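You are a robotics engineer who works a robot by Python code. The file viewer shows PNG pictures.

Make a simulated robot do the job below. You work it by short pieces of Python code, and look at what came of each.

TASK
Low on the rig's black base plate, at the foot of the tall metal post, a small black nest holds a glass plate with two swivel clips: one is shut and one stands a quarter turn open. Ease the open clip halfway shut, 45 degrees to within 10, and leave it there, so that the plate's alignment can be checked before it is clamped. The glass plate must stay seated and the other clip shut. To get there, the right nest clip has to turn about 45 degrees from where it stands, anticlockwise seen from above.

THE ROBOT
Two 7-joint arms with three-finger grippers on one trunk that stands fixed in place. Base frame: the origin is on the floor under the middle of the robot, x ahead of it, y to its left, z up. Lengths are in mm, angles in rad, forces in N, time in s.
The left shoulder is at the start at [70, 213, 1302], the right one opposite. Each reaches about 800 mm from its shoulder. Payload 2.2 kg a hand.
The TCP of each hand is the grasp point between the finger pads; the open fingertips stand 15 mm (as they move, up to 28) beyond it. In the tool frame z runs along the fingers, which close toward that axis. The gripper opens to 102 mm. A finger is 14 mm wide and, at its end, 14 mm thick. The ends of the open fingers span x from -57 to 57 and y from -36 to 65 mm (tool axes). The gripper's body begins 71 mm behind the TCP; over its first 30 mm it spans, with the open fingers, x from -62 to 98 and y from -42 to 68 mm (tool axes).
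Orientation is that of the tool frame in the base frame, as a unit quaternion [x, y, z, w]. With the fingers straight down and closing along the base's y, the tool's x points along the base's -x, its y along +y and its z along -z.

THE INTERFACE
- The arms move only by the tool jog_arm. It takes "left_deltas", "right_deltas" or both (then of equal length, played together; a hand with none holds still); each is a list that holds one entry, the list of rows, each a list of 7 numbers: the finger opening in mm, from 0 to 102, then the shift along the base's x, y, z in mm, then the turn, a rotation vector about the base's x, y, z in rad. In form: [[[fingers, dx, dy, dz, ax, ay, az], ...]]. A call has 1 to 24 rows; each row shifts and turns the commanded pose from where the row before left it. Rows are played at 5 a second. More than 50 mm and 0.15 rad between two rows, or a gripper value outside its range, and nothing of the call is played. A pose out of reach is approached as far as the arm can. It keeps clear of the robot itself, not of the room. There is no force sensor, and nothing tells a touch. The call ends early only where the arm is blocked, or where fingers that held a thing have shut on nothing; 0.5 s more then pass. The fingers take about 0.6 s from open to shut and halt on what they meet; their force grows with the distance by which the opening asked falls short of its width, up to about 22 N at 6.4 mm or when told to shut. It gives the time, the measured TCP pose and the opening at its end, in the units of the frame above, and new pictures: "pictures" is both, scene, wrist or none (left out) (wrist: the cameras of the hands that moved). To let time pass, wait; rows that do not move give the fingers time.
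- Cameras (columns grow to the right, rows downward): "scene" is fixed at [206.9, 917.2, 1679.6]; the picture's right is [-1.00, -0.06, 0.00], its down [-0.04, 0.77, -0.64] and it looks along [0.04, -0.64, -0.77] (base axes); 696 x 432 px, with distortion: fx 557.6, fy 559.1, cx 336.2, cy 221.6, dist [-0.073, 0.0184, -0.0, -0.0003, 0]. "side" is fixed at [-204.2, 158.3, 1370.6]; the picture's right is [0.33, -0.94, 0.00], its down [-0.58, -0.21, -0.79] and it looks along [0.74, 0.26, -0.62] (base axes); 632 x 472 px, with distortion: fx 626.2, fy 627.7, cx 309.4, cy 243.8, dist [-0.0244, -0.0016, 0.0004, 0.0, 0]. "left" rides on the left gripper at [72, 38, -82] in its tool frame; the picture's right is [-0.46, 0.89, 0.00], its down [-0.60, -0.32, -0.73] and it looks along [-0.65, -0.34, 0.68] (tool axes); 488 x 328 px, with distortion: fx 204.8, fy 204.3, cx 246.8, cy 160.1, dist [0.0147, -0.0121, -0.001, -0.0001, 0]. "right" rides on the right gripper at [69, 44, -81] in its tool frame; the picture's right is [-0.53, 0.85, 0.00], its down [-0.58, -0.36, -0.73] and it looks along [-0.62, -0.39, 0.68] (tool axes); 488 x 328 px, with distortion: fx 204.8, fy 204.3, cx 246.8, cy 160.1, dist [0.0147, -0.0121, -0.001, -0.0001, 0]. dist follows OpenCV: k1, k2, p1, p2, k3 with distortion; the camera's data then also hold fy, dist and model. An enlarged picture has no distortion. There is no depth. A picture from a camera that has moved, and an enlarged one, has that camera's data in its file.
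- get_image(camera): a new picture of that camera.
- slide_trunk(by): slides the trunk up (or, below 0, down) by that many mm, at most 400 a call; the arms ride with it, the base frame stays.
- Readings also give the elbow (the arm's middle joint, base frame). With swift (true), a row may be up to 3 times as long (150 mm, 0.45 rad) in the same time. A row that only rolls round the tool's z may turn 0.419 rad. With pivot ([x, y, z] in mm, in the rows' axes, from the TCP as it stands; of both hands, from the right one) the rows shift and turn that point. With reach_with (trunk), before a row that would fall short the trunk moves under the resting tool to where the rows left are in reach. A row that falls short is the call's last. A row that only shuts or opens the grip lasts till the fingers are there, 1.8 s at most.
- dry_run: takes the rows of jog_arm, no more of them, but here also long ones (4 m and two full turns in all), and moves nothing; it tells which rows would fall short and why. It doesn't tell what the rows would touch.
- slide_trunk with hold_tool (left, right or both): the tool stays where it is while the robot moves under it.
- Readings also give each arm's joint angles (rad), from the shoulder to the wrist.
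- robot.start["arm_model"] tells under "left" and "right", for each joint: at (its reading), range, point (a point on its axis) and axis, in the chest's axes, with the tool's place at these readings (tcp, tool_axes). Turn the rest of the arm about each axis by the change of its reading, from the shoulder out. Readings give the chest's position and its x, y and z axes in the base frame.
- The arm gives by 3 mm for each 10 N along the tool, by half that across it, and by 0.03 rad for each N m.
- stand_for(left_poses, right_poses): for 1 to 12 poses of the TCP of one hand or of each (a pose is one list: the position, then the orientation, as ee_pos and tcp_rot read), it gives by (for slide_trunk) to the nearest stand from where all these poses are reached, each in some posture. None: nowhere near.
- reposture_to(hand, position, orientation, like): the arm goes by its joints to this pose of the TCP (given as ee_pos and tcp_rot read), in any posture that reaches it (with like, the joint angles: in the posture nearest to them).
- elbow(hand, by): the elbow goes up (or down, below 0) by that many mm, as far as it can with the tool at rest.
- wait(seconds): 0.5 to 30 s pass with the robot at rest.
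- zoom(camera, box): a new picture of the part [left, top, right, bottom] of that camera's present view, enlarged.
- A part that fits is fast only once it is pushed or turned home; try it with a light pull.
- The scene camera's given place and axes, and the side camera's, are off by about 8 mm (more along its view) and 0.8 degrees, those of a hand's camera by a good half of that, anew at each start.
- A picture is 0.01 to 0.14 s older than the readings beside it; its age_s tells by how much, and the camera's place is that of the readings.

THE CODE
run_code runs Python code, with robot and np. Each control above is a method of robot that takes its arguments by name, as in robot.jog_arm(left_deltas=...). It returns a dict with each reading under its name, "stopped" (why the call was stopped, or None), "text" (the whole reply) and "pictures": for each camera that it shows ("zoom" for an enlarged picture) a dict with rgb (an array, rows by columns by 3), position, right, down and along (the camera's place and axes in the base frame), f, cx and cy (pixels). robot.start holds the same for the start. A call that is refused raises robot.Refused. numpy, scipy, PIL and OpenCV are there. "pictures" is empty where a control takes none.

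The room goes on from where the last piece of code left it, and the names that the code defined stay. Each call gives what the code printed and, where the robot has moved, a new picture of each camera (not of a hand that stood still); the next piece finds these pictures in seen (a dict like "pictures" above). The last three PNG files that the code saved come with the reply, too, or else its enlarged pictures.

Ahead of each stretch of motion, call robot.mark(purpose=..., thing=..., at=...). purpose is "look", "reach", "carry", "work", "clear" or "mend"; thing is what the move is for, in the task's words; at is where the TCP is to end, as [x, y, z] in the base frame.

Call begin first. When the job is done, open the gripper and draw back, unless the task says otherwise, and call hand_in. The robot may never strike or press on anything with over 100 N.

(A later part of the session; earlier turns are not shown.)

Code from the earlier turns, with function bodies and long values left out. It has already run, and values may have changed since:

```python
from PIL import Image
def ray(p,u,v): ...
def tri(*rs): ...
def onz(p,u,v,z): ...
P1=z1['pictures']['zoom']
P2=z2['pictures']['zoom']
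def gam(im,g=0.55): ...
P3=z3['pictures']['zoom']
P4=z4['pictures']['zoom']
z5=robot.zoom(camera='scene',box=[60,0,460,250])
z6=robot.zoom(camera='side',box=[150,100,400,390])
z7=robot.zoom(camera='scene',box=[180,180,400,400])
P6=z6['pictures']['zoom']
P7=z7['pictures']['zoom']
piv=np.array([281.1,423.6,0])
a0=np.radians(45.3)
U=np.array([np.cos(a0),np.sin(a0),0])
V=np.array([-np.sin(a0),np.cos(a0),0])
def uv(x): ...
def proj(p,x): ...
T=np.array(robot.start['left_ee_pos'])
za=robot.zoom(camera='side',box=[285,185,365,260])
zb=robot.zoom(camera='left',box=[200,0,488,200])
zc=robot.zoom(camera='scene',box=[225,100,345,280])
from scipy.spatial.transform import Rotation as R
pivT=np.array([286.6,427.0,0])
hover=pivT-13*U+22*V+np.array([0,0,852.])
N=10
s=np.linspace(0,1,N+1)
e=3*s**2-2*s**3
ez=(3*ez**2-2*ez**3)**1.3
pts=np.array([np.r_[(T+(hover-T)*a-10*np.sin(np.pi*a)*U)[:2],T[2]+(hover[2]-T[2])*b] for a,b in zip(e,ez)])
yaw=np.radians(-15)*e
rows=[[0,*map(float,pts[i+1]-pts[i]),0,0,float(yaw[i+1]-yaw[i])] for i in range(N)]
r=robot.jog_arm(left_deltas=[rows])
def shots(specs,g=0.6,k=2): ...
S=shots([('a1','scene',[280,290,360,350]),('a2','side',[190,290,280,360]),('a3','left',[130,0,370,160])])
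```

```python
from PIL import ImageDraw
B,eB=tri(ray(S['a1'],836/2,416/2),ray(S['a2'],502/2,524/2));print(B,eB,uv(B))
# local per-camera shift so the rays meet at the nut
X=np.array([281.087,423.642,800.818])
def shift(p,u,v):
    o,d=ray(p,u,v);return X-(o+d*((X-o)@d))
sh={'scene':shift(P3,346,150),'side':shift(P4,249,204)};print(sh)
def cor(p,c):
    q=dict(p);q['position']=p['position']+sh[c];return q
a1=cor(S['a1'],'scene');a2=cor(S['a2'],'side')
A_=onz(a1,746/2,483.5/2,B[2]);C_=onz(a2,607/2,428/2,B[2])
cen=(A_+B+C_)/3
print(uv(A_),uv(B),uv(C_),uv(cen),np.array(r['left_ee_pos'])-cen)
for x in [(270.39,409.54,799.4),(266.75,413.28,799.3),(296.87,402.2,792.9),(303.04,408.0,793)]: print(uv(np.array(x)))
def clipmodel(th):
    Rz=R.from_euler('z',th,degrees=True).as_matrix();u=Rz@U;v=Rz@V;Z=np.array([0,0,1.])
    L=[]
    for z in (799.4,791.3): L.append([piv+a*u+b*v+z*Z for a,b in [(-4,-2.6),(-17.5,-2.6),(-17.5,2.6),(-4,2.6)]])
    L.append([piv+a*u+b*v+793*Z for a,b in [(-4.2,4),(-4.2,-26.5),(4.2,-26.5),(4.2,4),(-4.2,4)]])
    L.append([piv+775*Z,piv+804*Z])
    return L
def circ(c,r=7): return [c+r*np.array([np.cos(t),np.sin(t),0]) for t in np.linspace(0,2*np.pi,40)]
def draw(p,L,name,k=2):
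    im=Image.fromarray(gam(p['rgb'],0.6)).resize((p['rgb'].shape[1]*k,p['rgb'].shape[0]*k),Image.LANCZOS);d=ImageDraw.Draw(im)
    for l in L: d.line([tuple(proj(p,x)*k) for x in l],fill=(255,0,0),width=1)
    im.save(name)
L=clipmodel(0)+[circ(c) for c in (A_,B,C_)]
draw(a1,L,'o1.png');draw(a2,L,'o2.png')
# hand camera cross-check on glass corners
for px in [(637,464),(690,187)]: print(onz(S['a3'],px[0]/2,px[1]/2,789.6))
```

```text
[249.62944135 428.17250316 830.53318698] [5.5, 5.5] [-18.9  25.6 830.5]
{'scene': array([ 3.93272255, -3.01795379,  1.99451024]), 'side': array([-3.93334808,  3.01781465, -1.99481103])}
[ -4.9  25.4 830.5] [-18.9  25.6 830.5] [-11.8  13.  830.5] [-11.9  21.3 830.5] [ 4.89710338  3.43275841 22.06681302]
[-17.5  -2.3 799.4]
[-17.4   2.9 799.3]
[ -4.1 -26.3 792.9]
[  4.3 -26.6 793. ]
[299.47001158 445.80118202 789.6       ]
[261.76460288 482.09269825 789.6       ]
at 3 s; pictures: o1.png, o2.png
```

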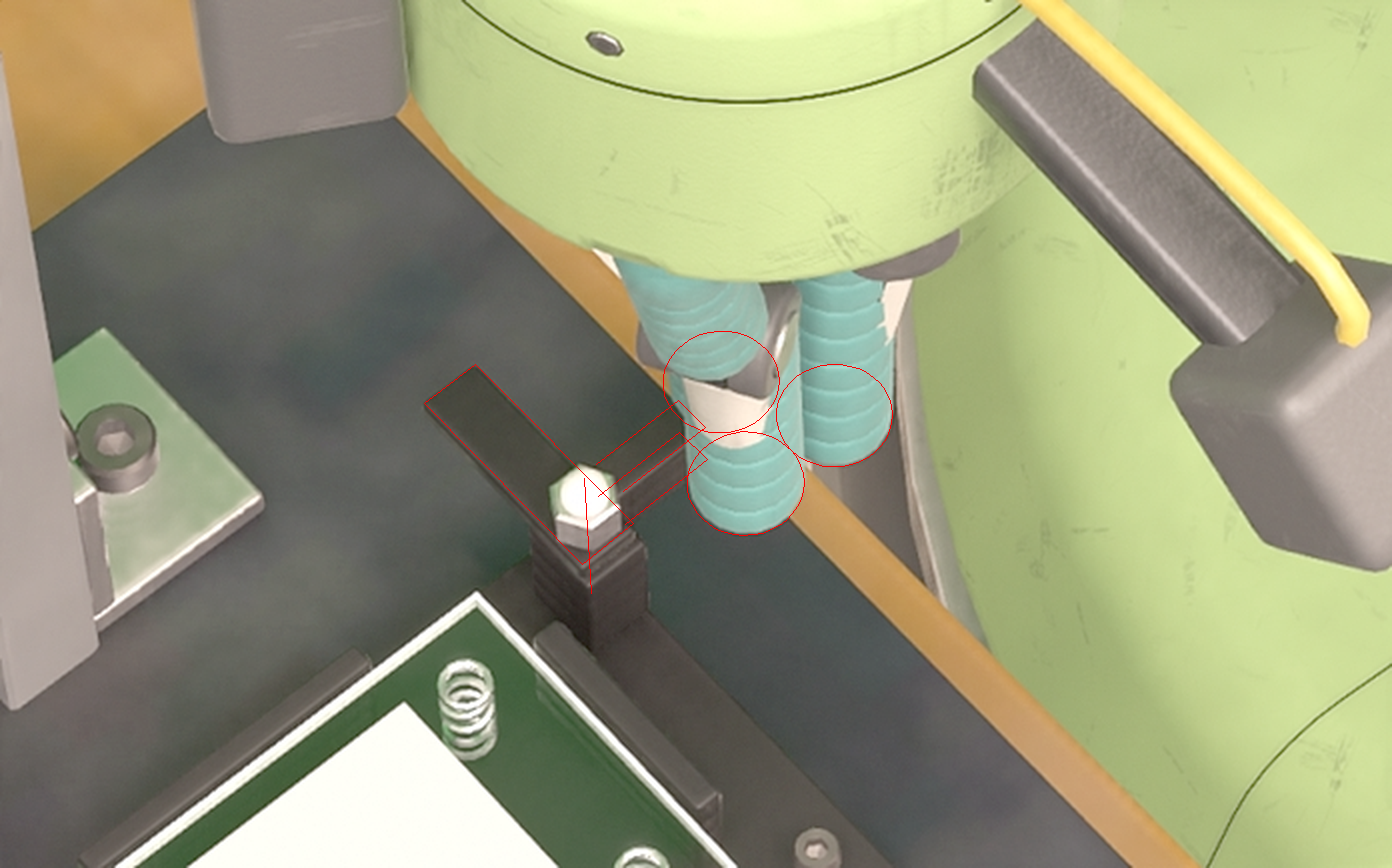

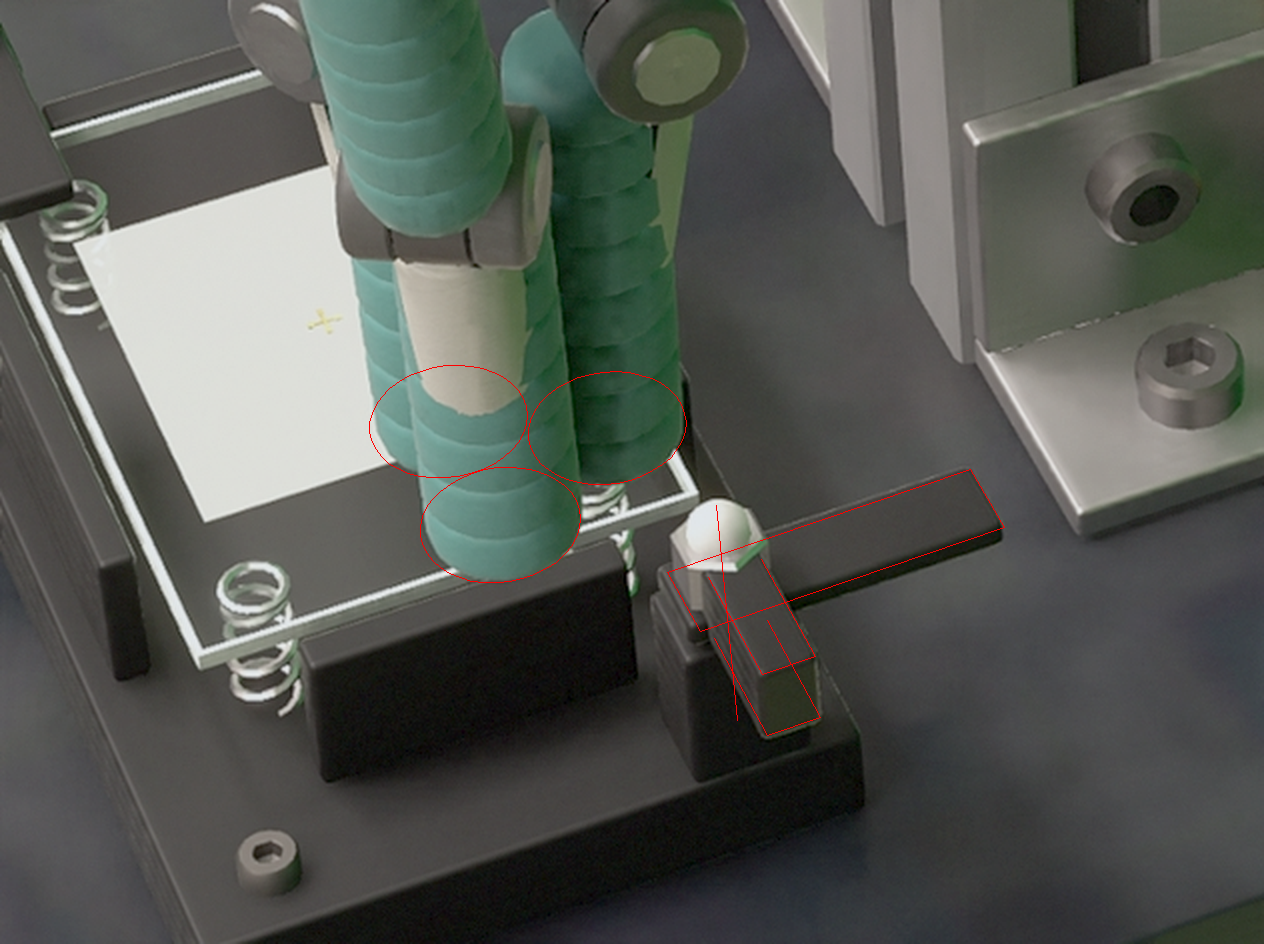

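```python
off=np.array(r['left_ee_pos'])-cen
d=-1.7*U-0.8*V+np.array([0,0,-38.5])
tgt=np.array(r['left_ee_pos'])+d
robot.mark(purpose='reach',thing='right nest clip',at=[float(x) for x in tgt])
w=[0.15,0.27,0.27,0.2,0.11]
r=robot.jog_arm(left_deltas=[[[0,*map(float,d*k),0,0,0] for k in w]])
print(r['stopped'],r['left_ee_pos'],r['left_tcp_rot'],tgt)
def fingers(r):
    Rm=R.from_quat(r['left_tcp_rot']).as_matrix();c=np.array(r['left_ee_pos'])-off
    return [c+Rm@np.array([8.2*np.cos(a),8.2*np.sin(a),0]) for a in np.radians([90,-30,210])]
def look(th):
    a=cor(robot.zoom(camera='scene',box=[285,305,345,350])['pictures']['zoom'],'scene')
    b=cor(robot.zoom(camera='side',box=[205,305,280,365])['pictures']['zoom'],'side')
    L=clipmodel(th)+[circ(c) for c in fingers(r)]
    draw(a,L,'o1.png');draw(b,L,'o2.png');return a,b
print([uv(c) for c in fingers(r)])
b1,b2=look(0)
```

```text
None [263.2, 431.0, 815.6] [0.131, 0.991, -0.001, -0.001] [261.87286858 431.82892513 814.1       ]
[array([ -6.1,  23. , 793.5]), array([-20.3,  23.1, 793.6]), array([-13.3,  10.8, 793.5])]
at 4 s; pictures: scene, left, side, o1.png, o2.png
```

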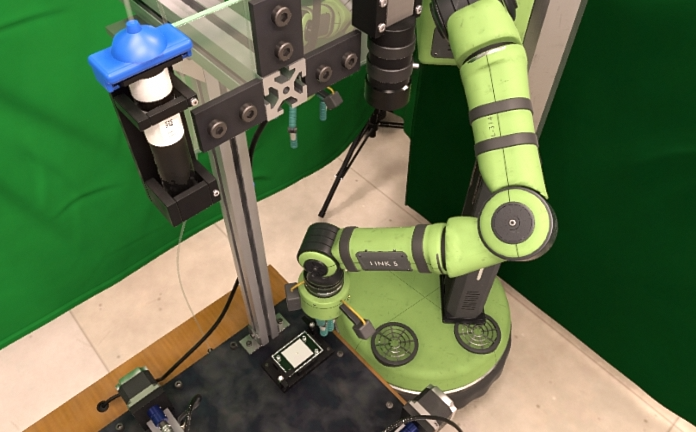

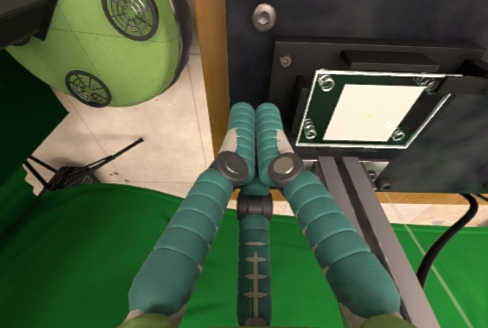

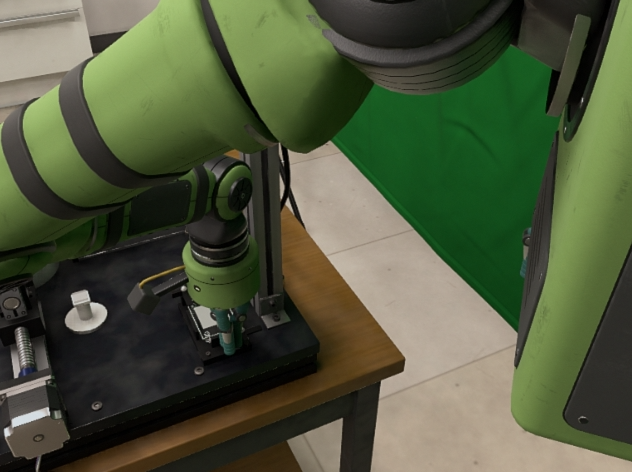

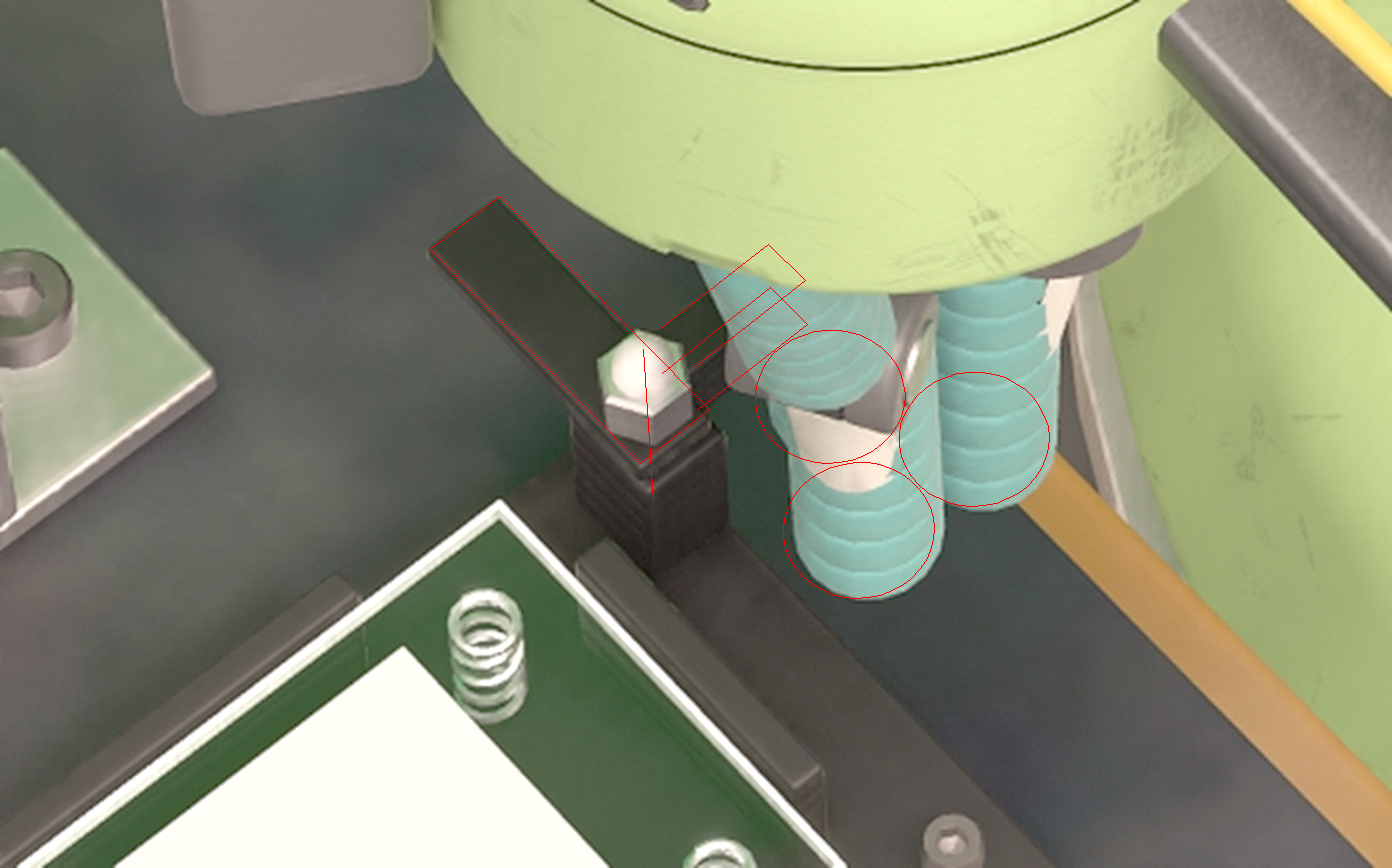

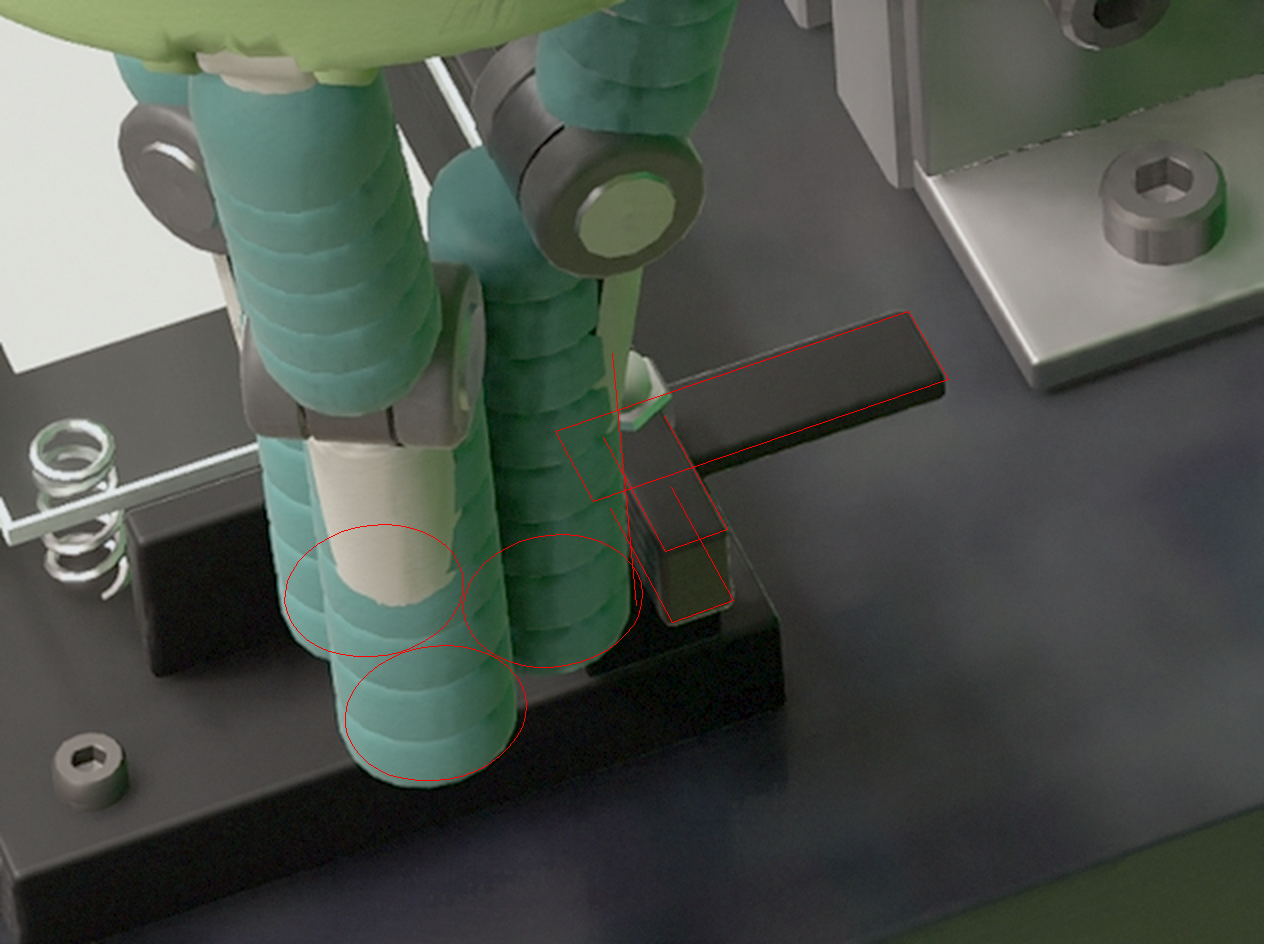

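```python
Bm,_=tri(ray(b1,981/2,443/2),ray(b2,427/2,718/2));print(uv(Bm))
c0=Bm+7.1*U-4.1*V;print(uv(c0))
off=np.array(r['left_ee_pos'])-c0
c1=c0-1.8*V+np.array([0,0,-0.8])
N=10;ang=np.radians(43)*np.array([0,.07,.17,.28,.40,.52,.64,.76,.86,.94,1.0])
pts=[c0]+[piv+R.from_euler('z',a).apply(c1-piv) for a in ang];an=np.r_[0,ang]
rows=[[0,*map(float,pts[i+1]-pts[i]),0,0,float(an[i+1]-an[i])] for i in range(len(pts)-1)]
robot.mark(purpose='work',thing='right nest clip',at=[float(x) for x in pts[-1]+off])
r=robot.jog_arm(left_deltas=[rows])
print(r['stopped'],r['left_ee_pos'],r['left_tcp_rot'],pts[-1]+off)
b1,b2=look(45)
```

```text
[-20.5  23.9 793.5]
[-13.4  19.8 793.5]
None [266.2, 413.8, 814.2] [-0.241, 0.97, 0.0, 0.0] [268.28960486 413.75355982 814.8       ]
at 7 s; pictures: scene, left, side, o1.png, o2.png
```

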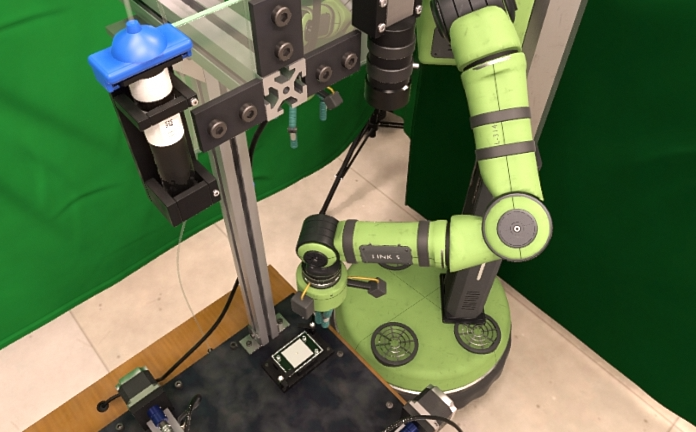

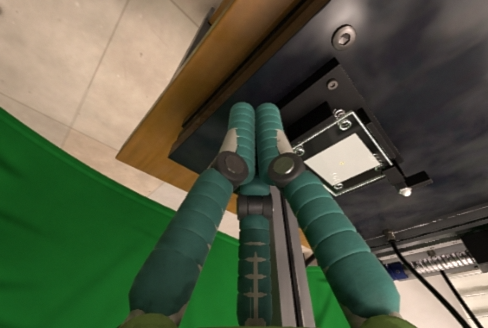

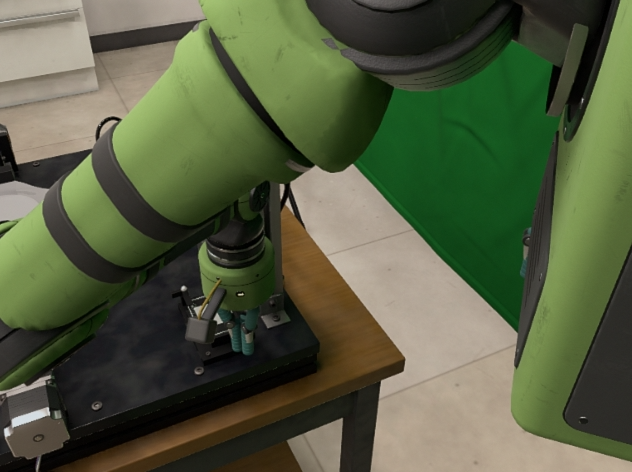

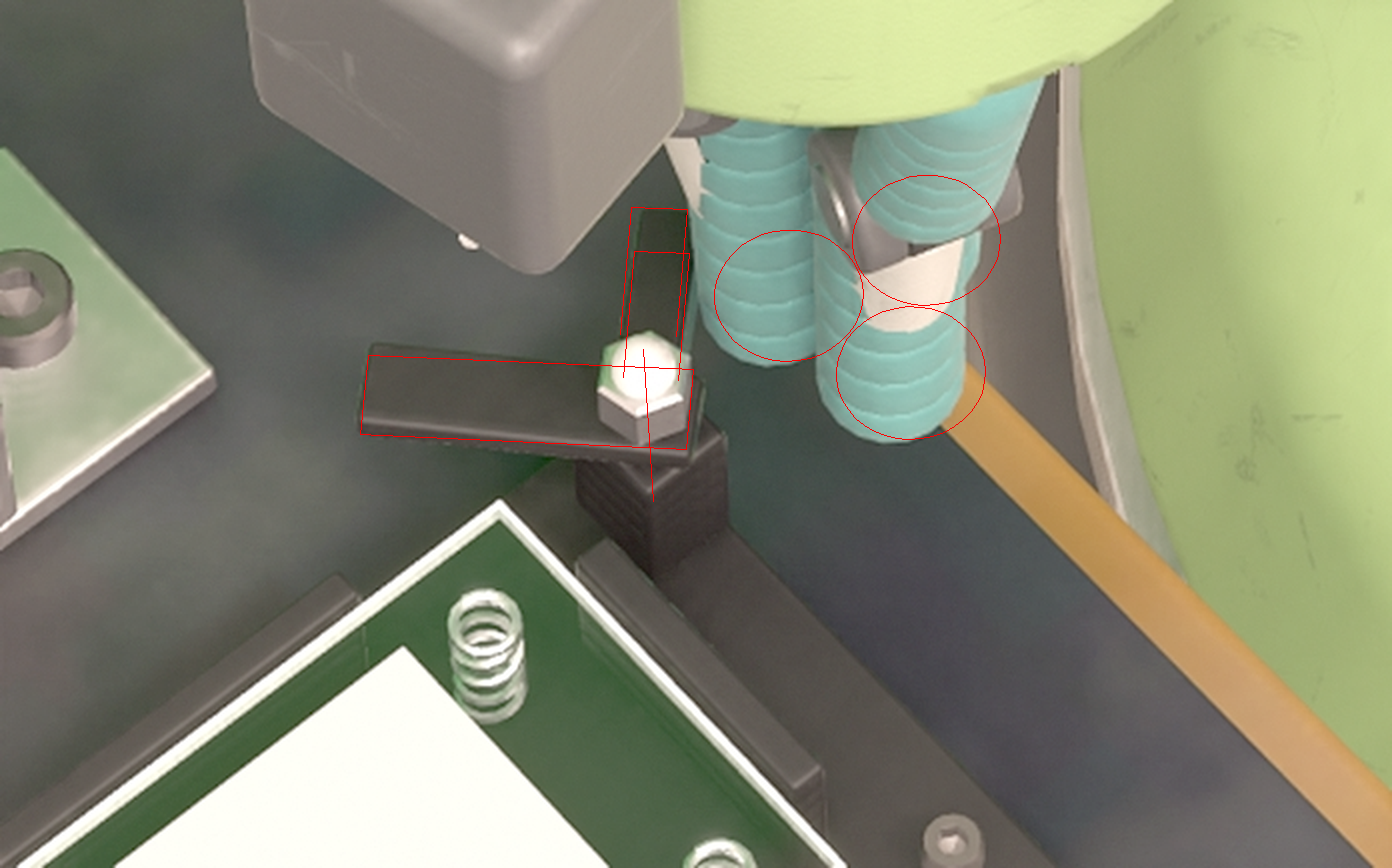

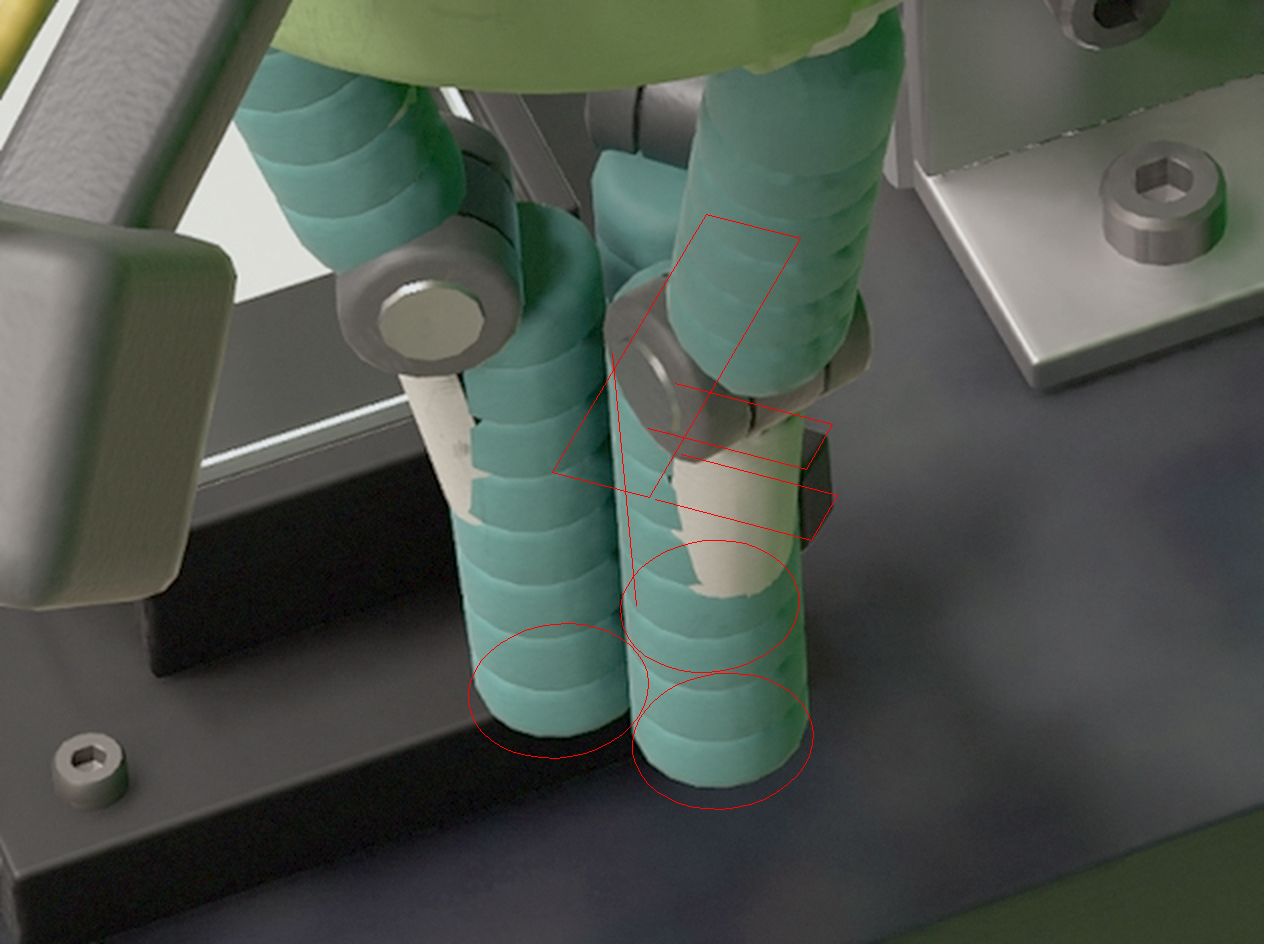

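```python
rows=[[0,-4,0,1,0,0,0],[0,-4,-1,8,0,0,0],[0,-4,-3,20,0,0,0],[0,-5,-6,30,0,0,0],[100,-5,-8,32,0,0,0],[100,-4,-7,26,0,0,0],[100,-3,-4,16,0,0,0],[100,-1,-1,6,0,0,0]]
end=np.array(r['left_ee_pos'])+np.array(rows)[:,1:4].sum(0)
robot.mark(purpose='clear',thing='right nest clip',at=[float(x) for x in end])
r=robot.jog_arm(left_deltas=[rows])
print(r['stopped'],r['left_ee_pos'],r['left_width'])
f1=robot.zoom(camera='scene',box=[255,310,345,395])['pictures']['zoom']
f2=robot.zoom(camera='side',box=[165,275,265,375])['pictures']['zoom']
f3=robot.zoom(camera='scene',box=[290,313,335,345])['pictures']['zoom']
Image.fromarray(gam(np.hstack([P1['rgb'],f1['rgb']]),0.65)).save('c1.png')
Image.fromarray(gam(np.hstack([P2['rgb'],f2['rgb']]),0.65)).save('c2.png')
draw(cor(f3,'scene'),clipmodel(45),'c3.png')
```

```text
None [235.6, 385.1, 952.3] 97.1
at 9 s; pictures: scene, left, side, c1.png, c2.png, c3.png
```

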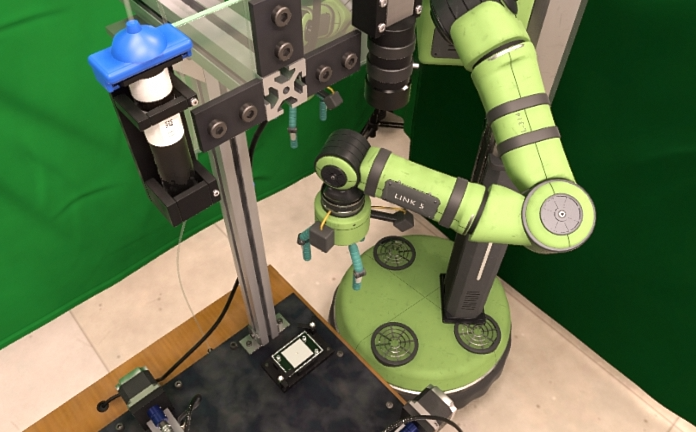

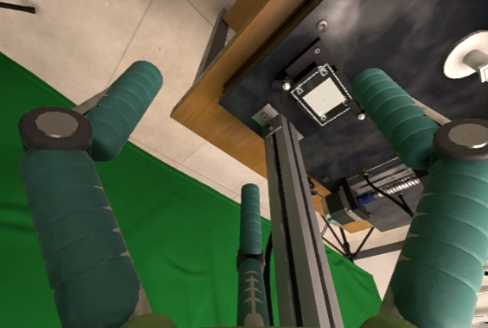

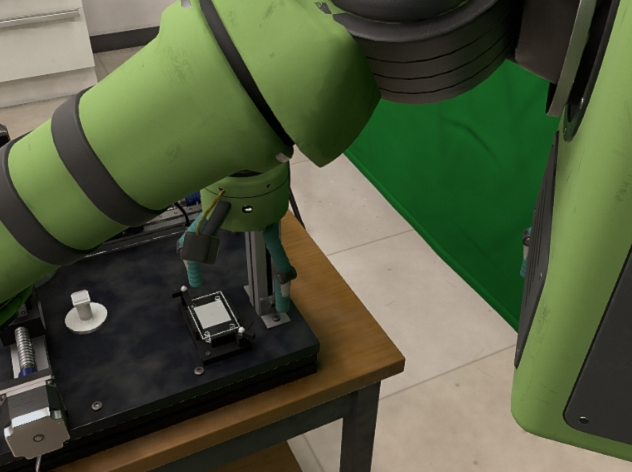

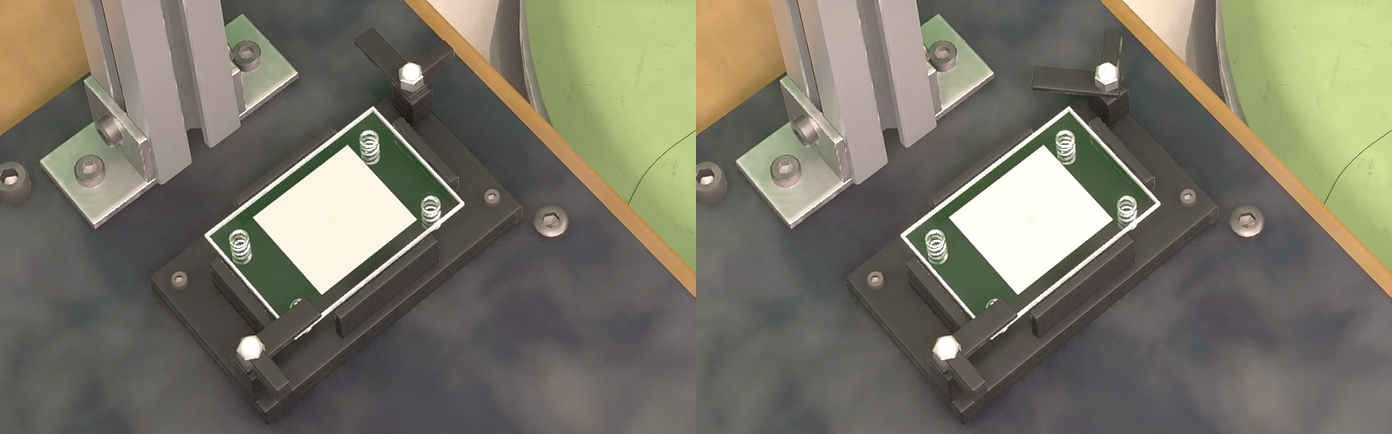

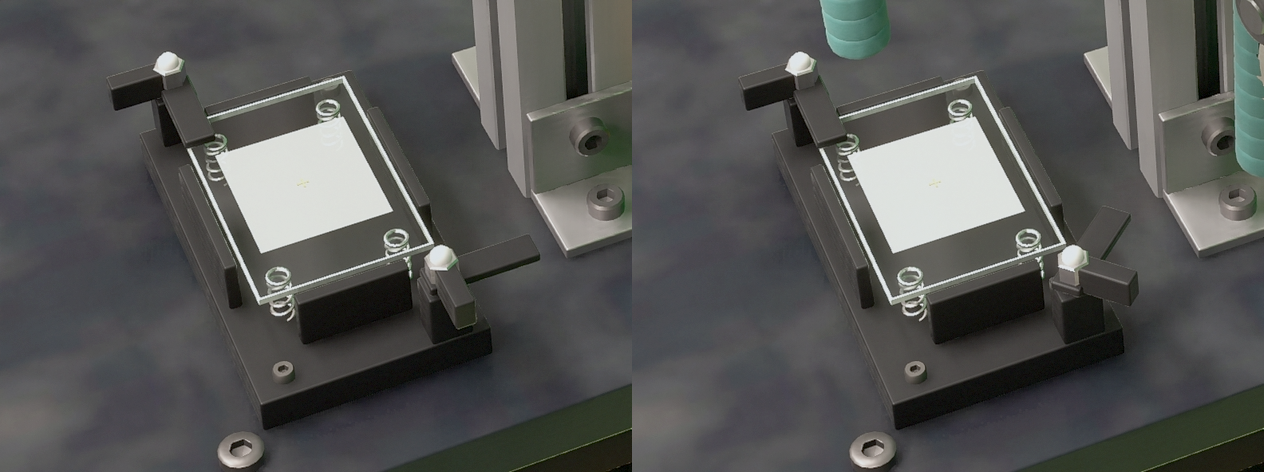

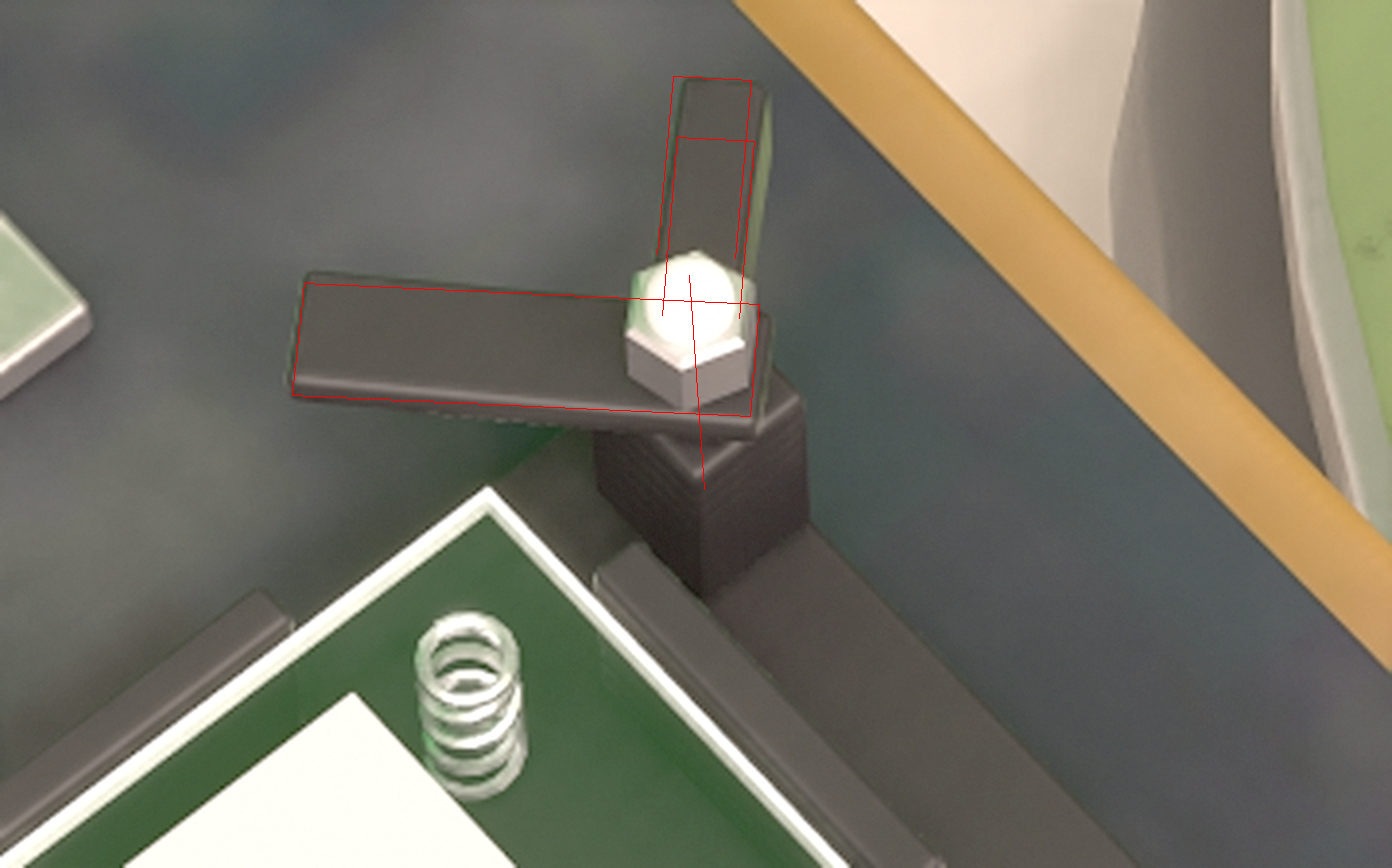

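Request:
hand_in()

```text
Handed in.
```

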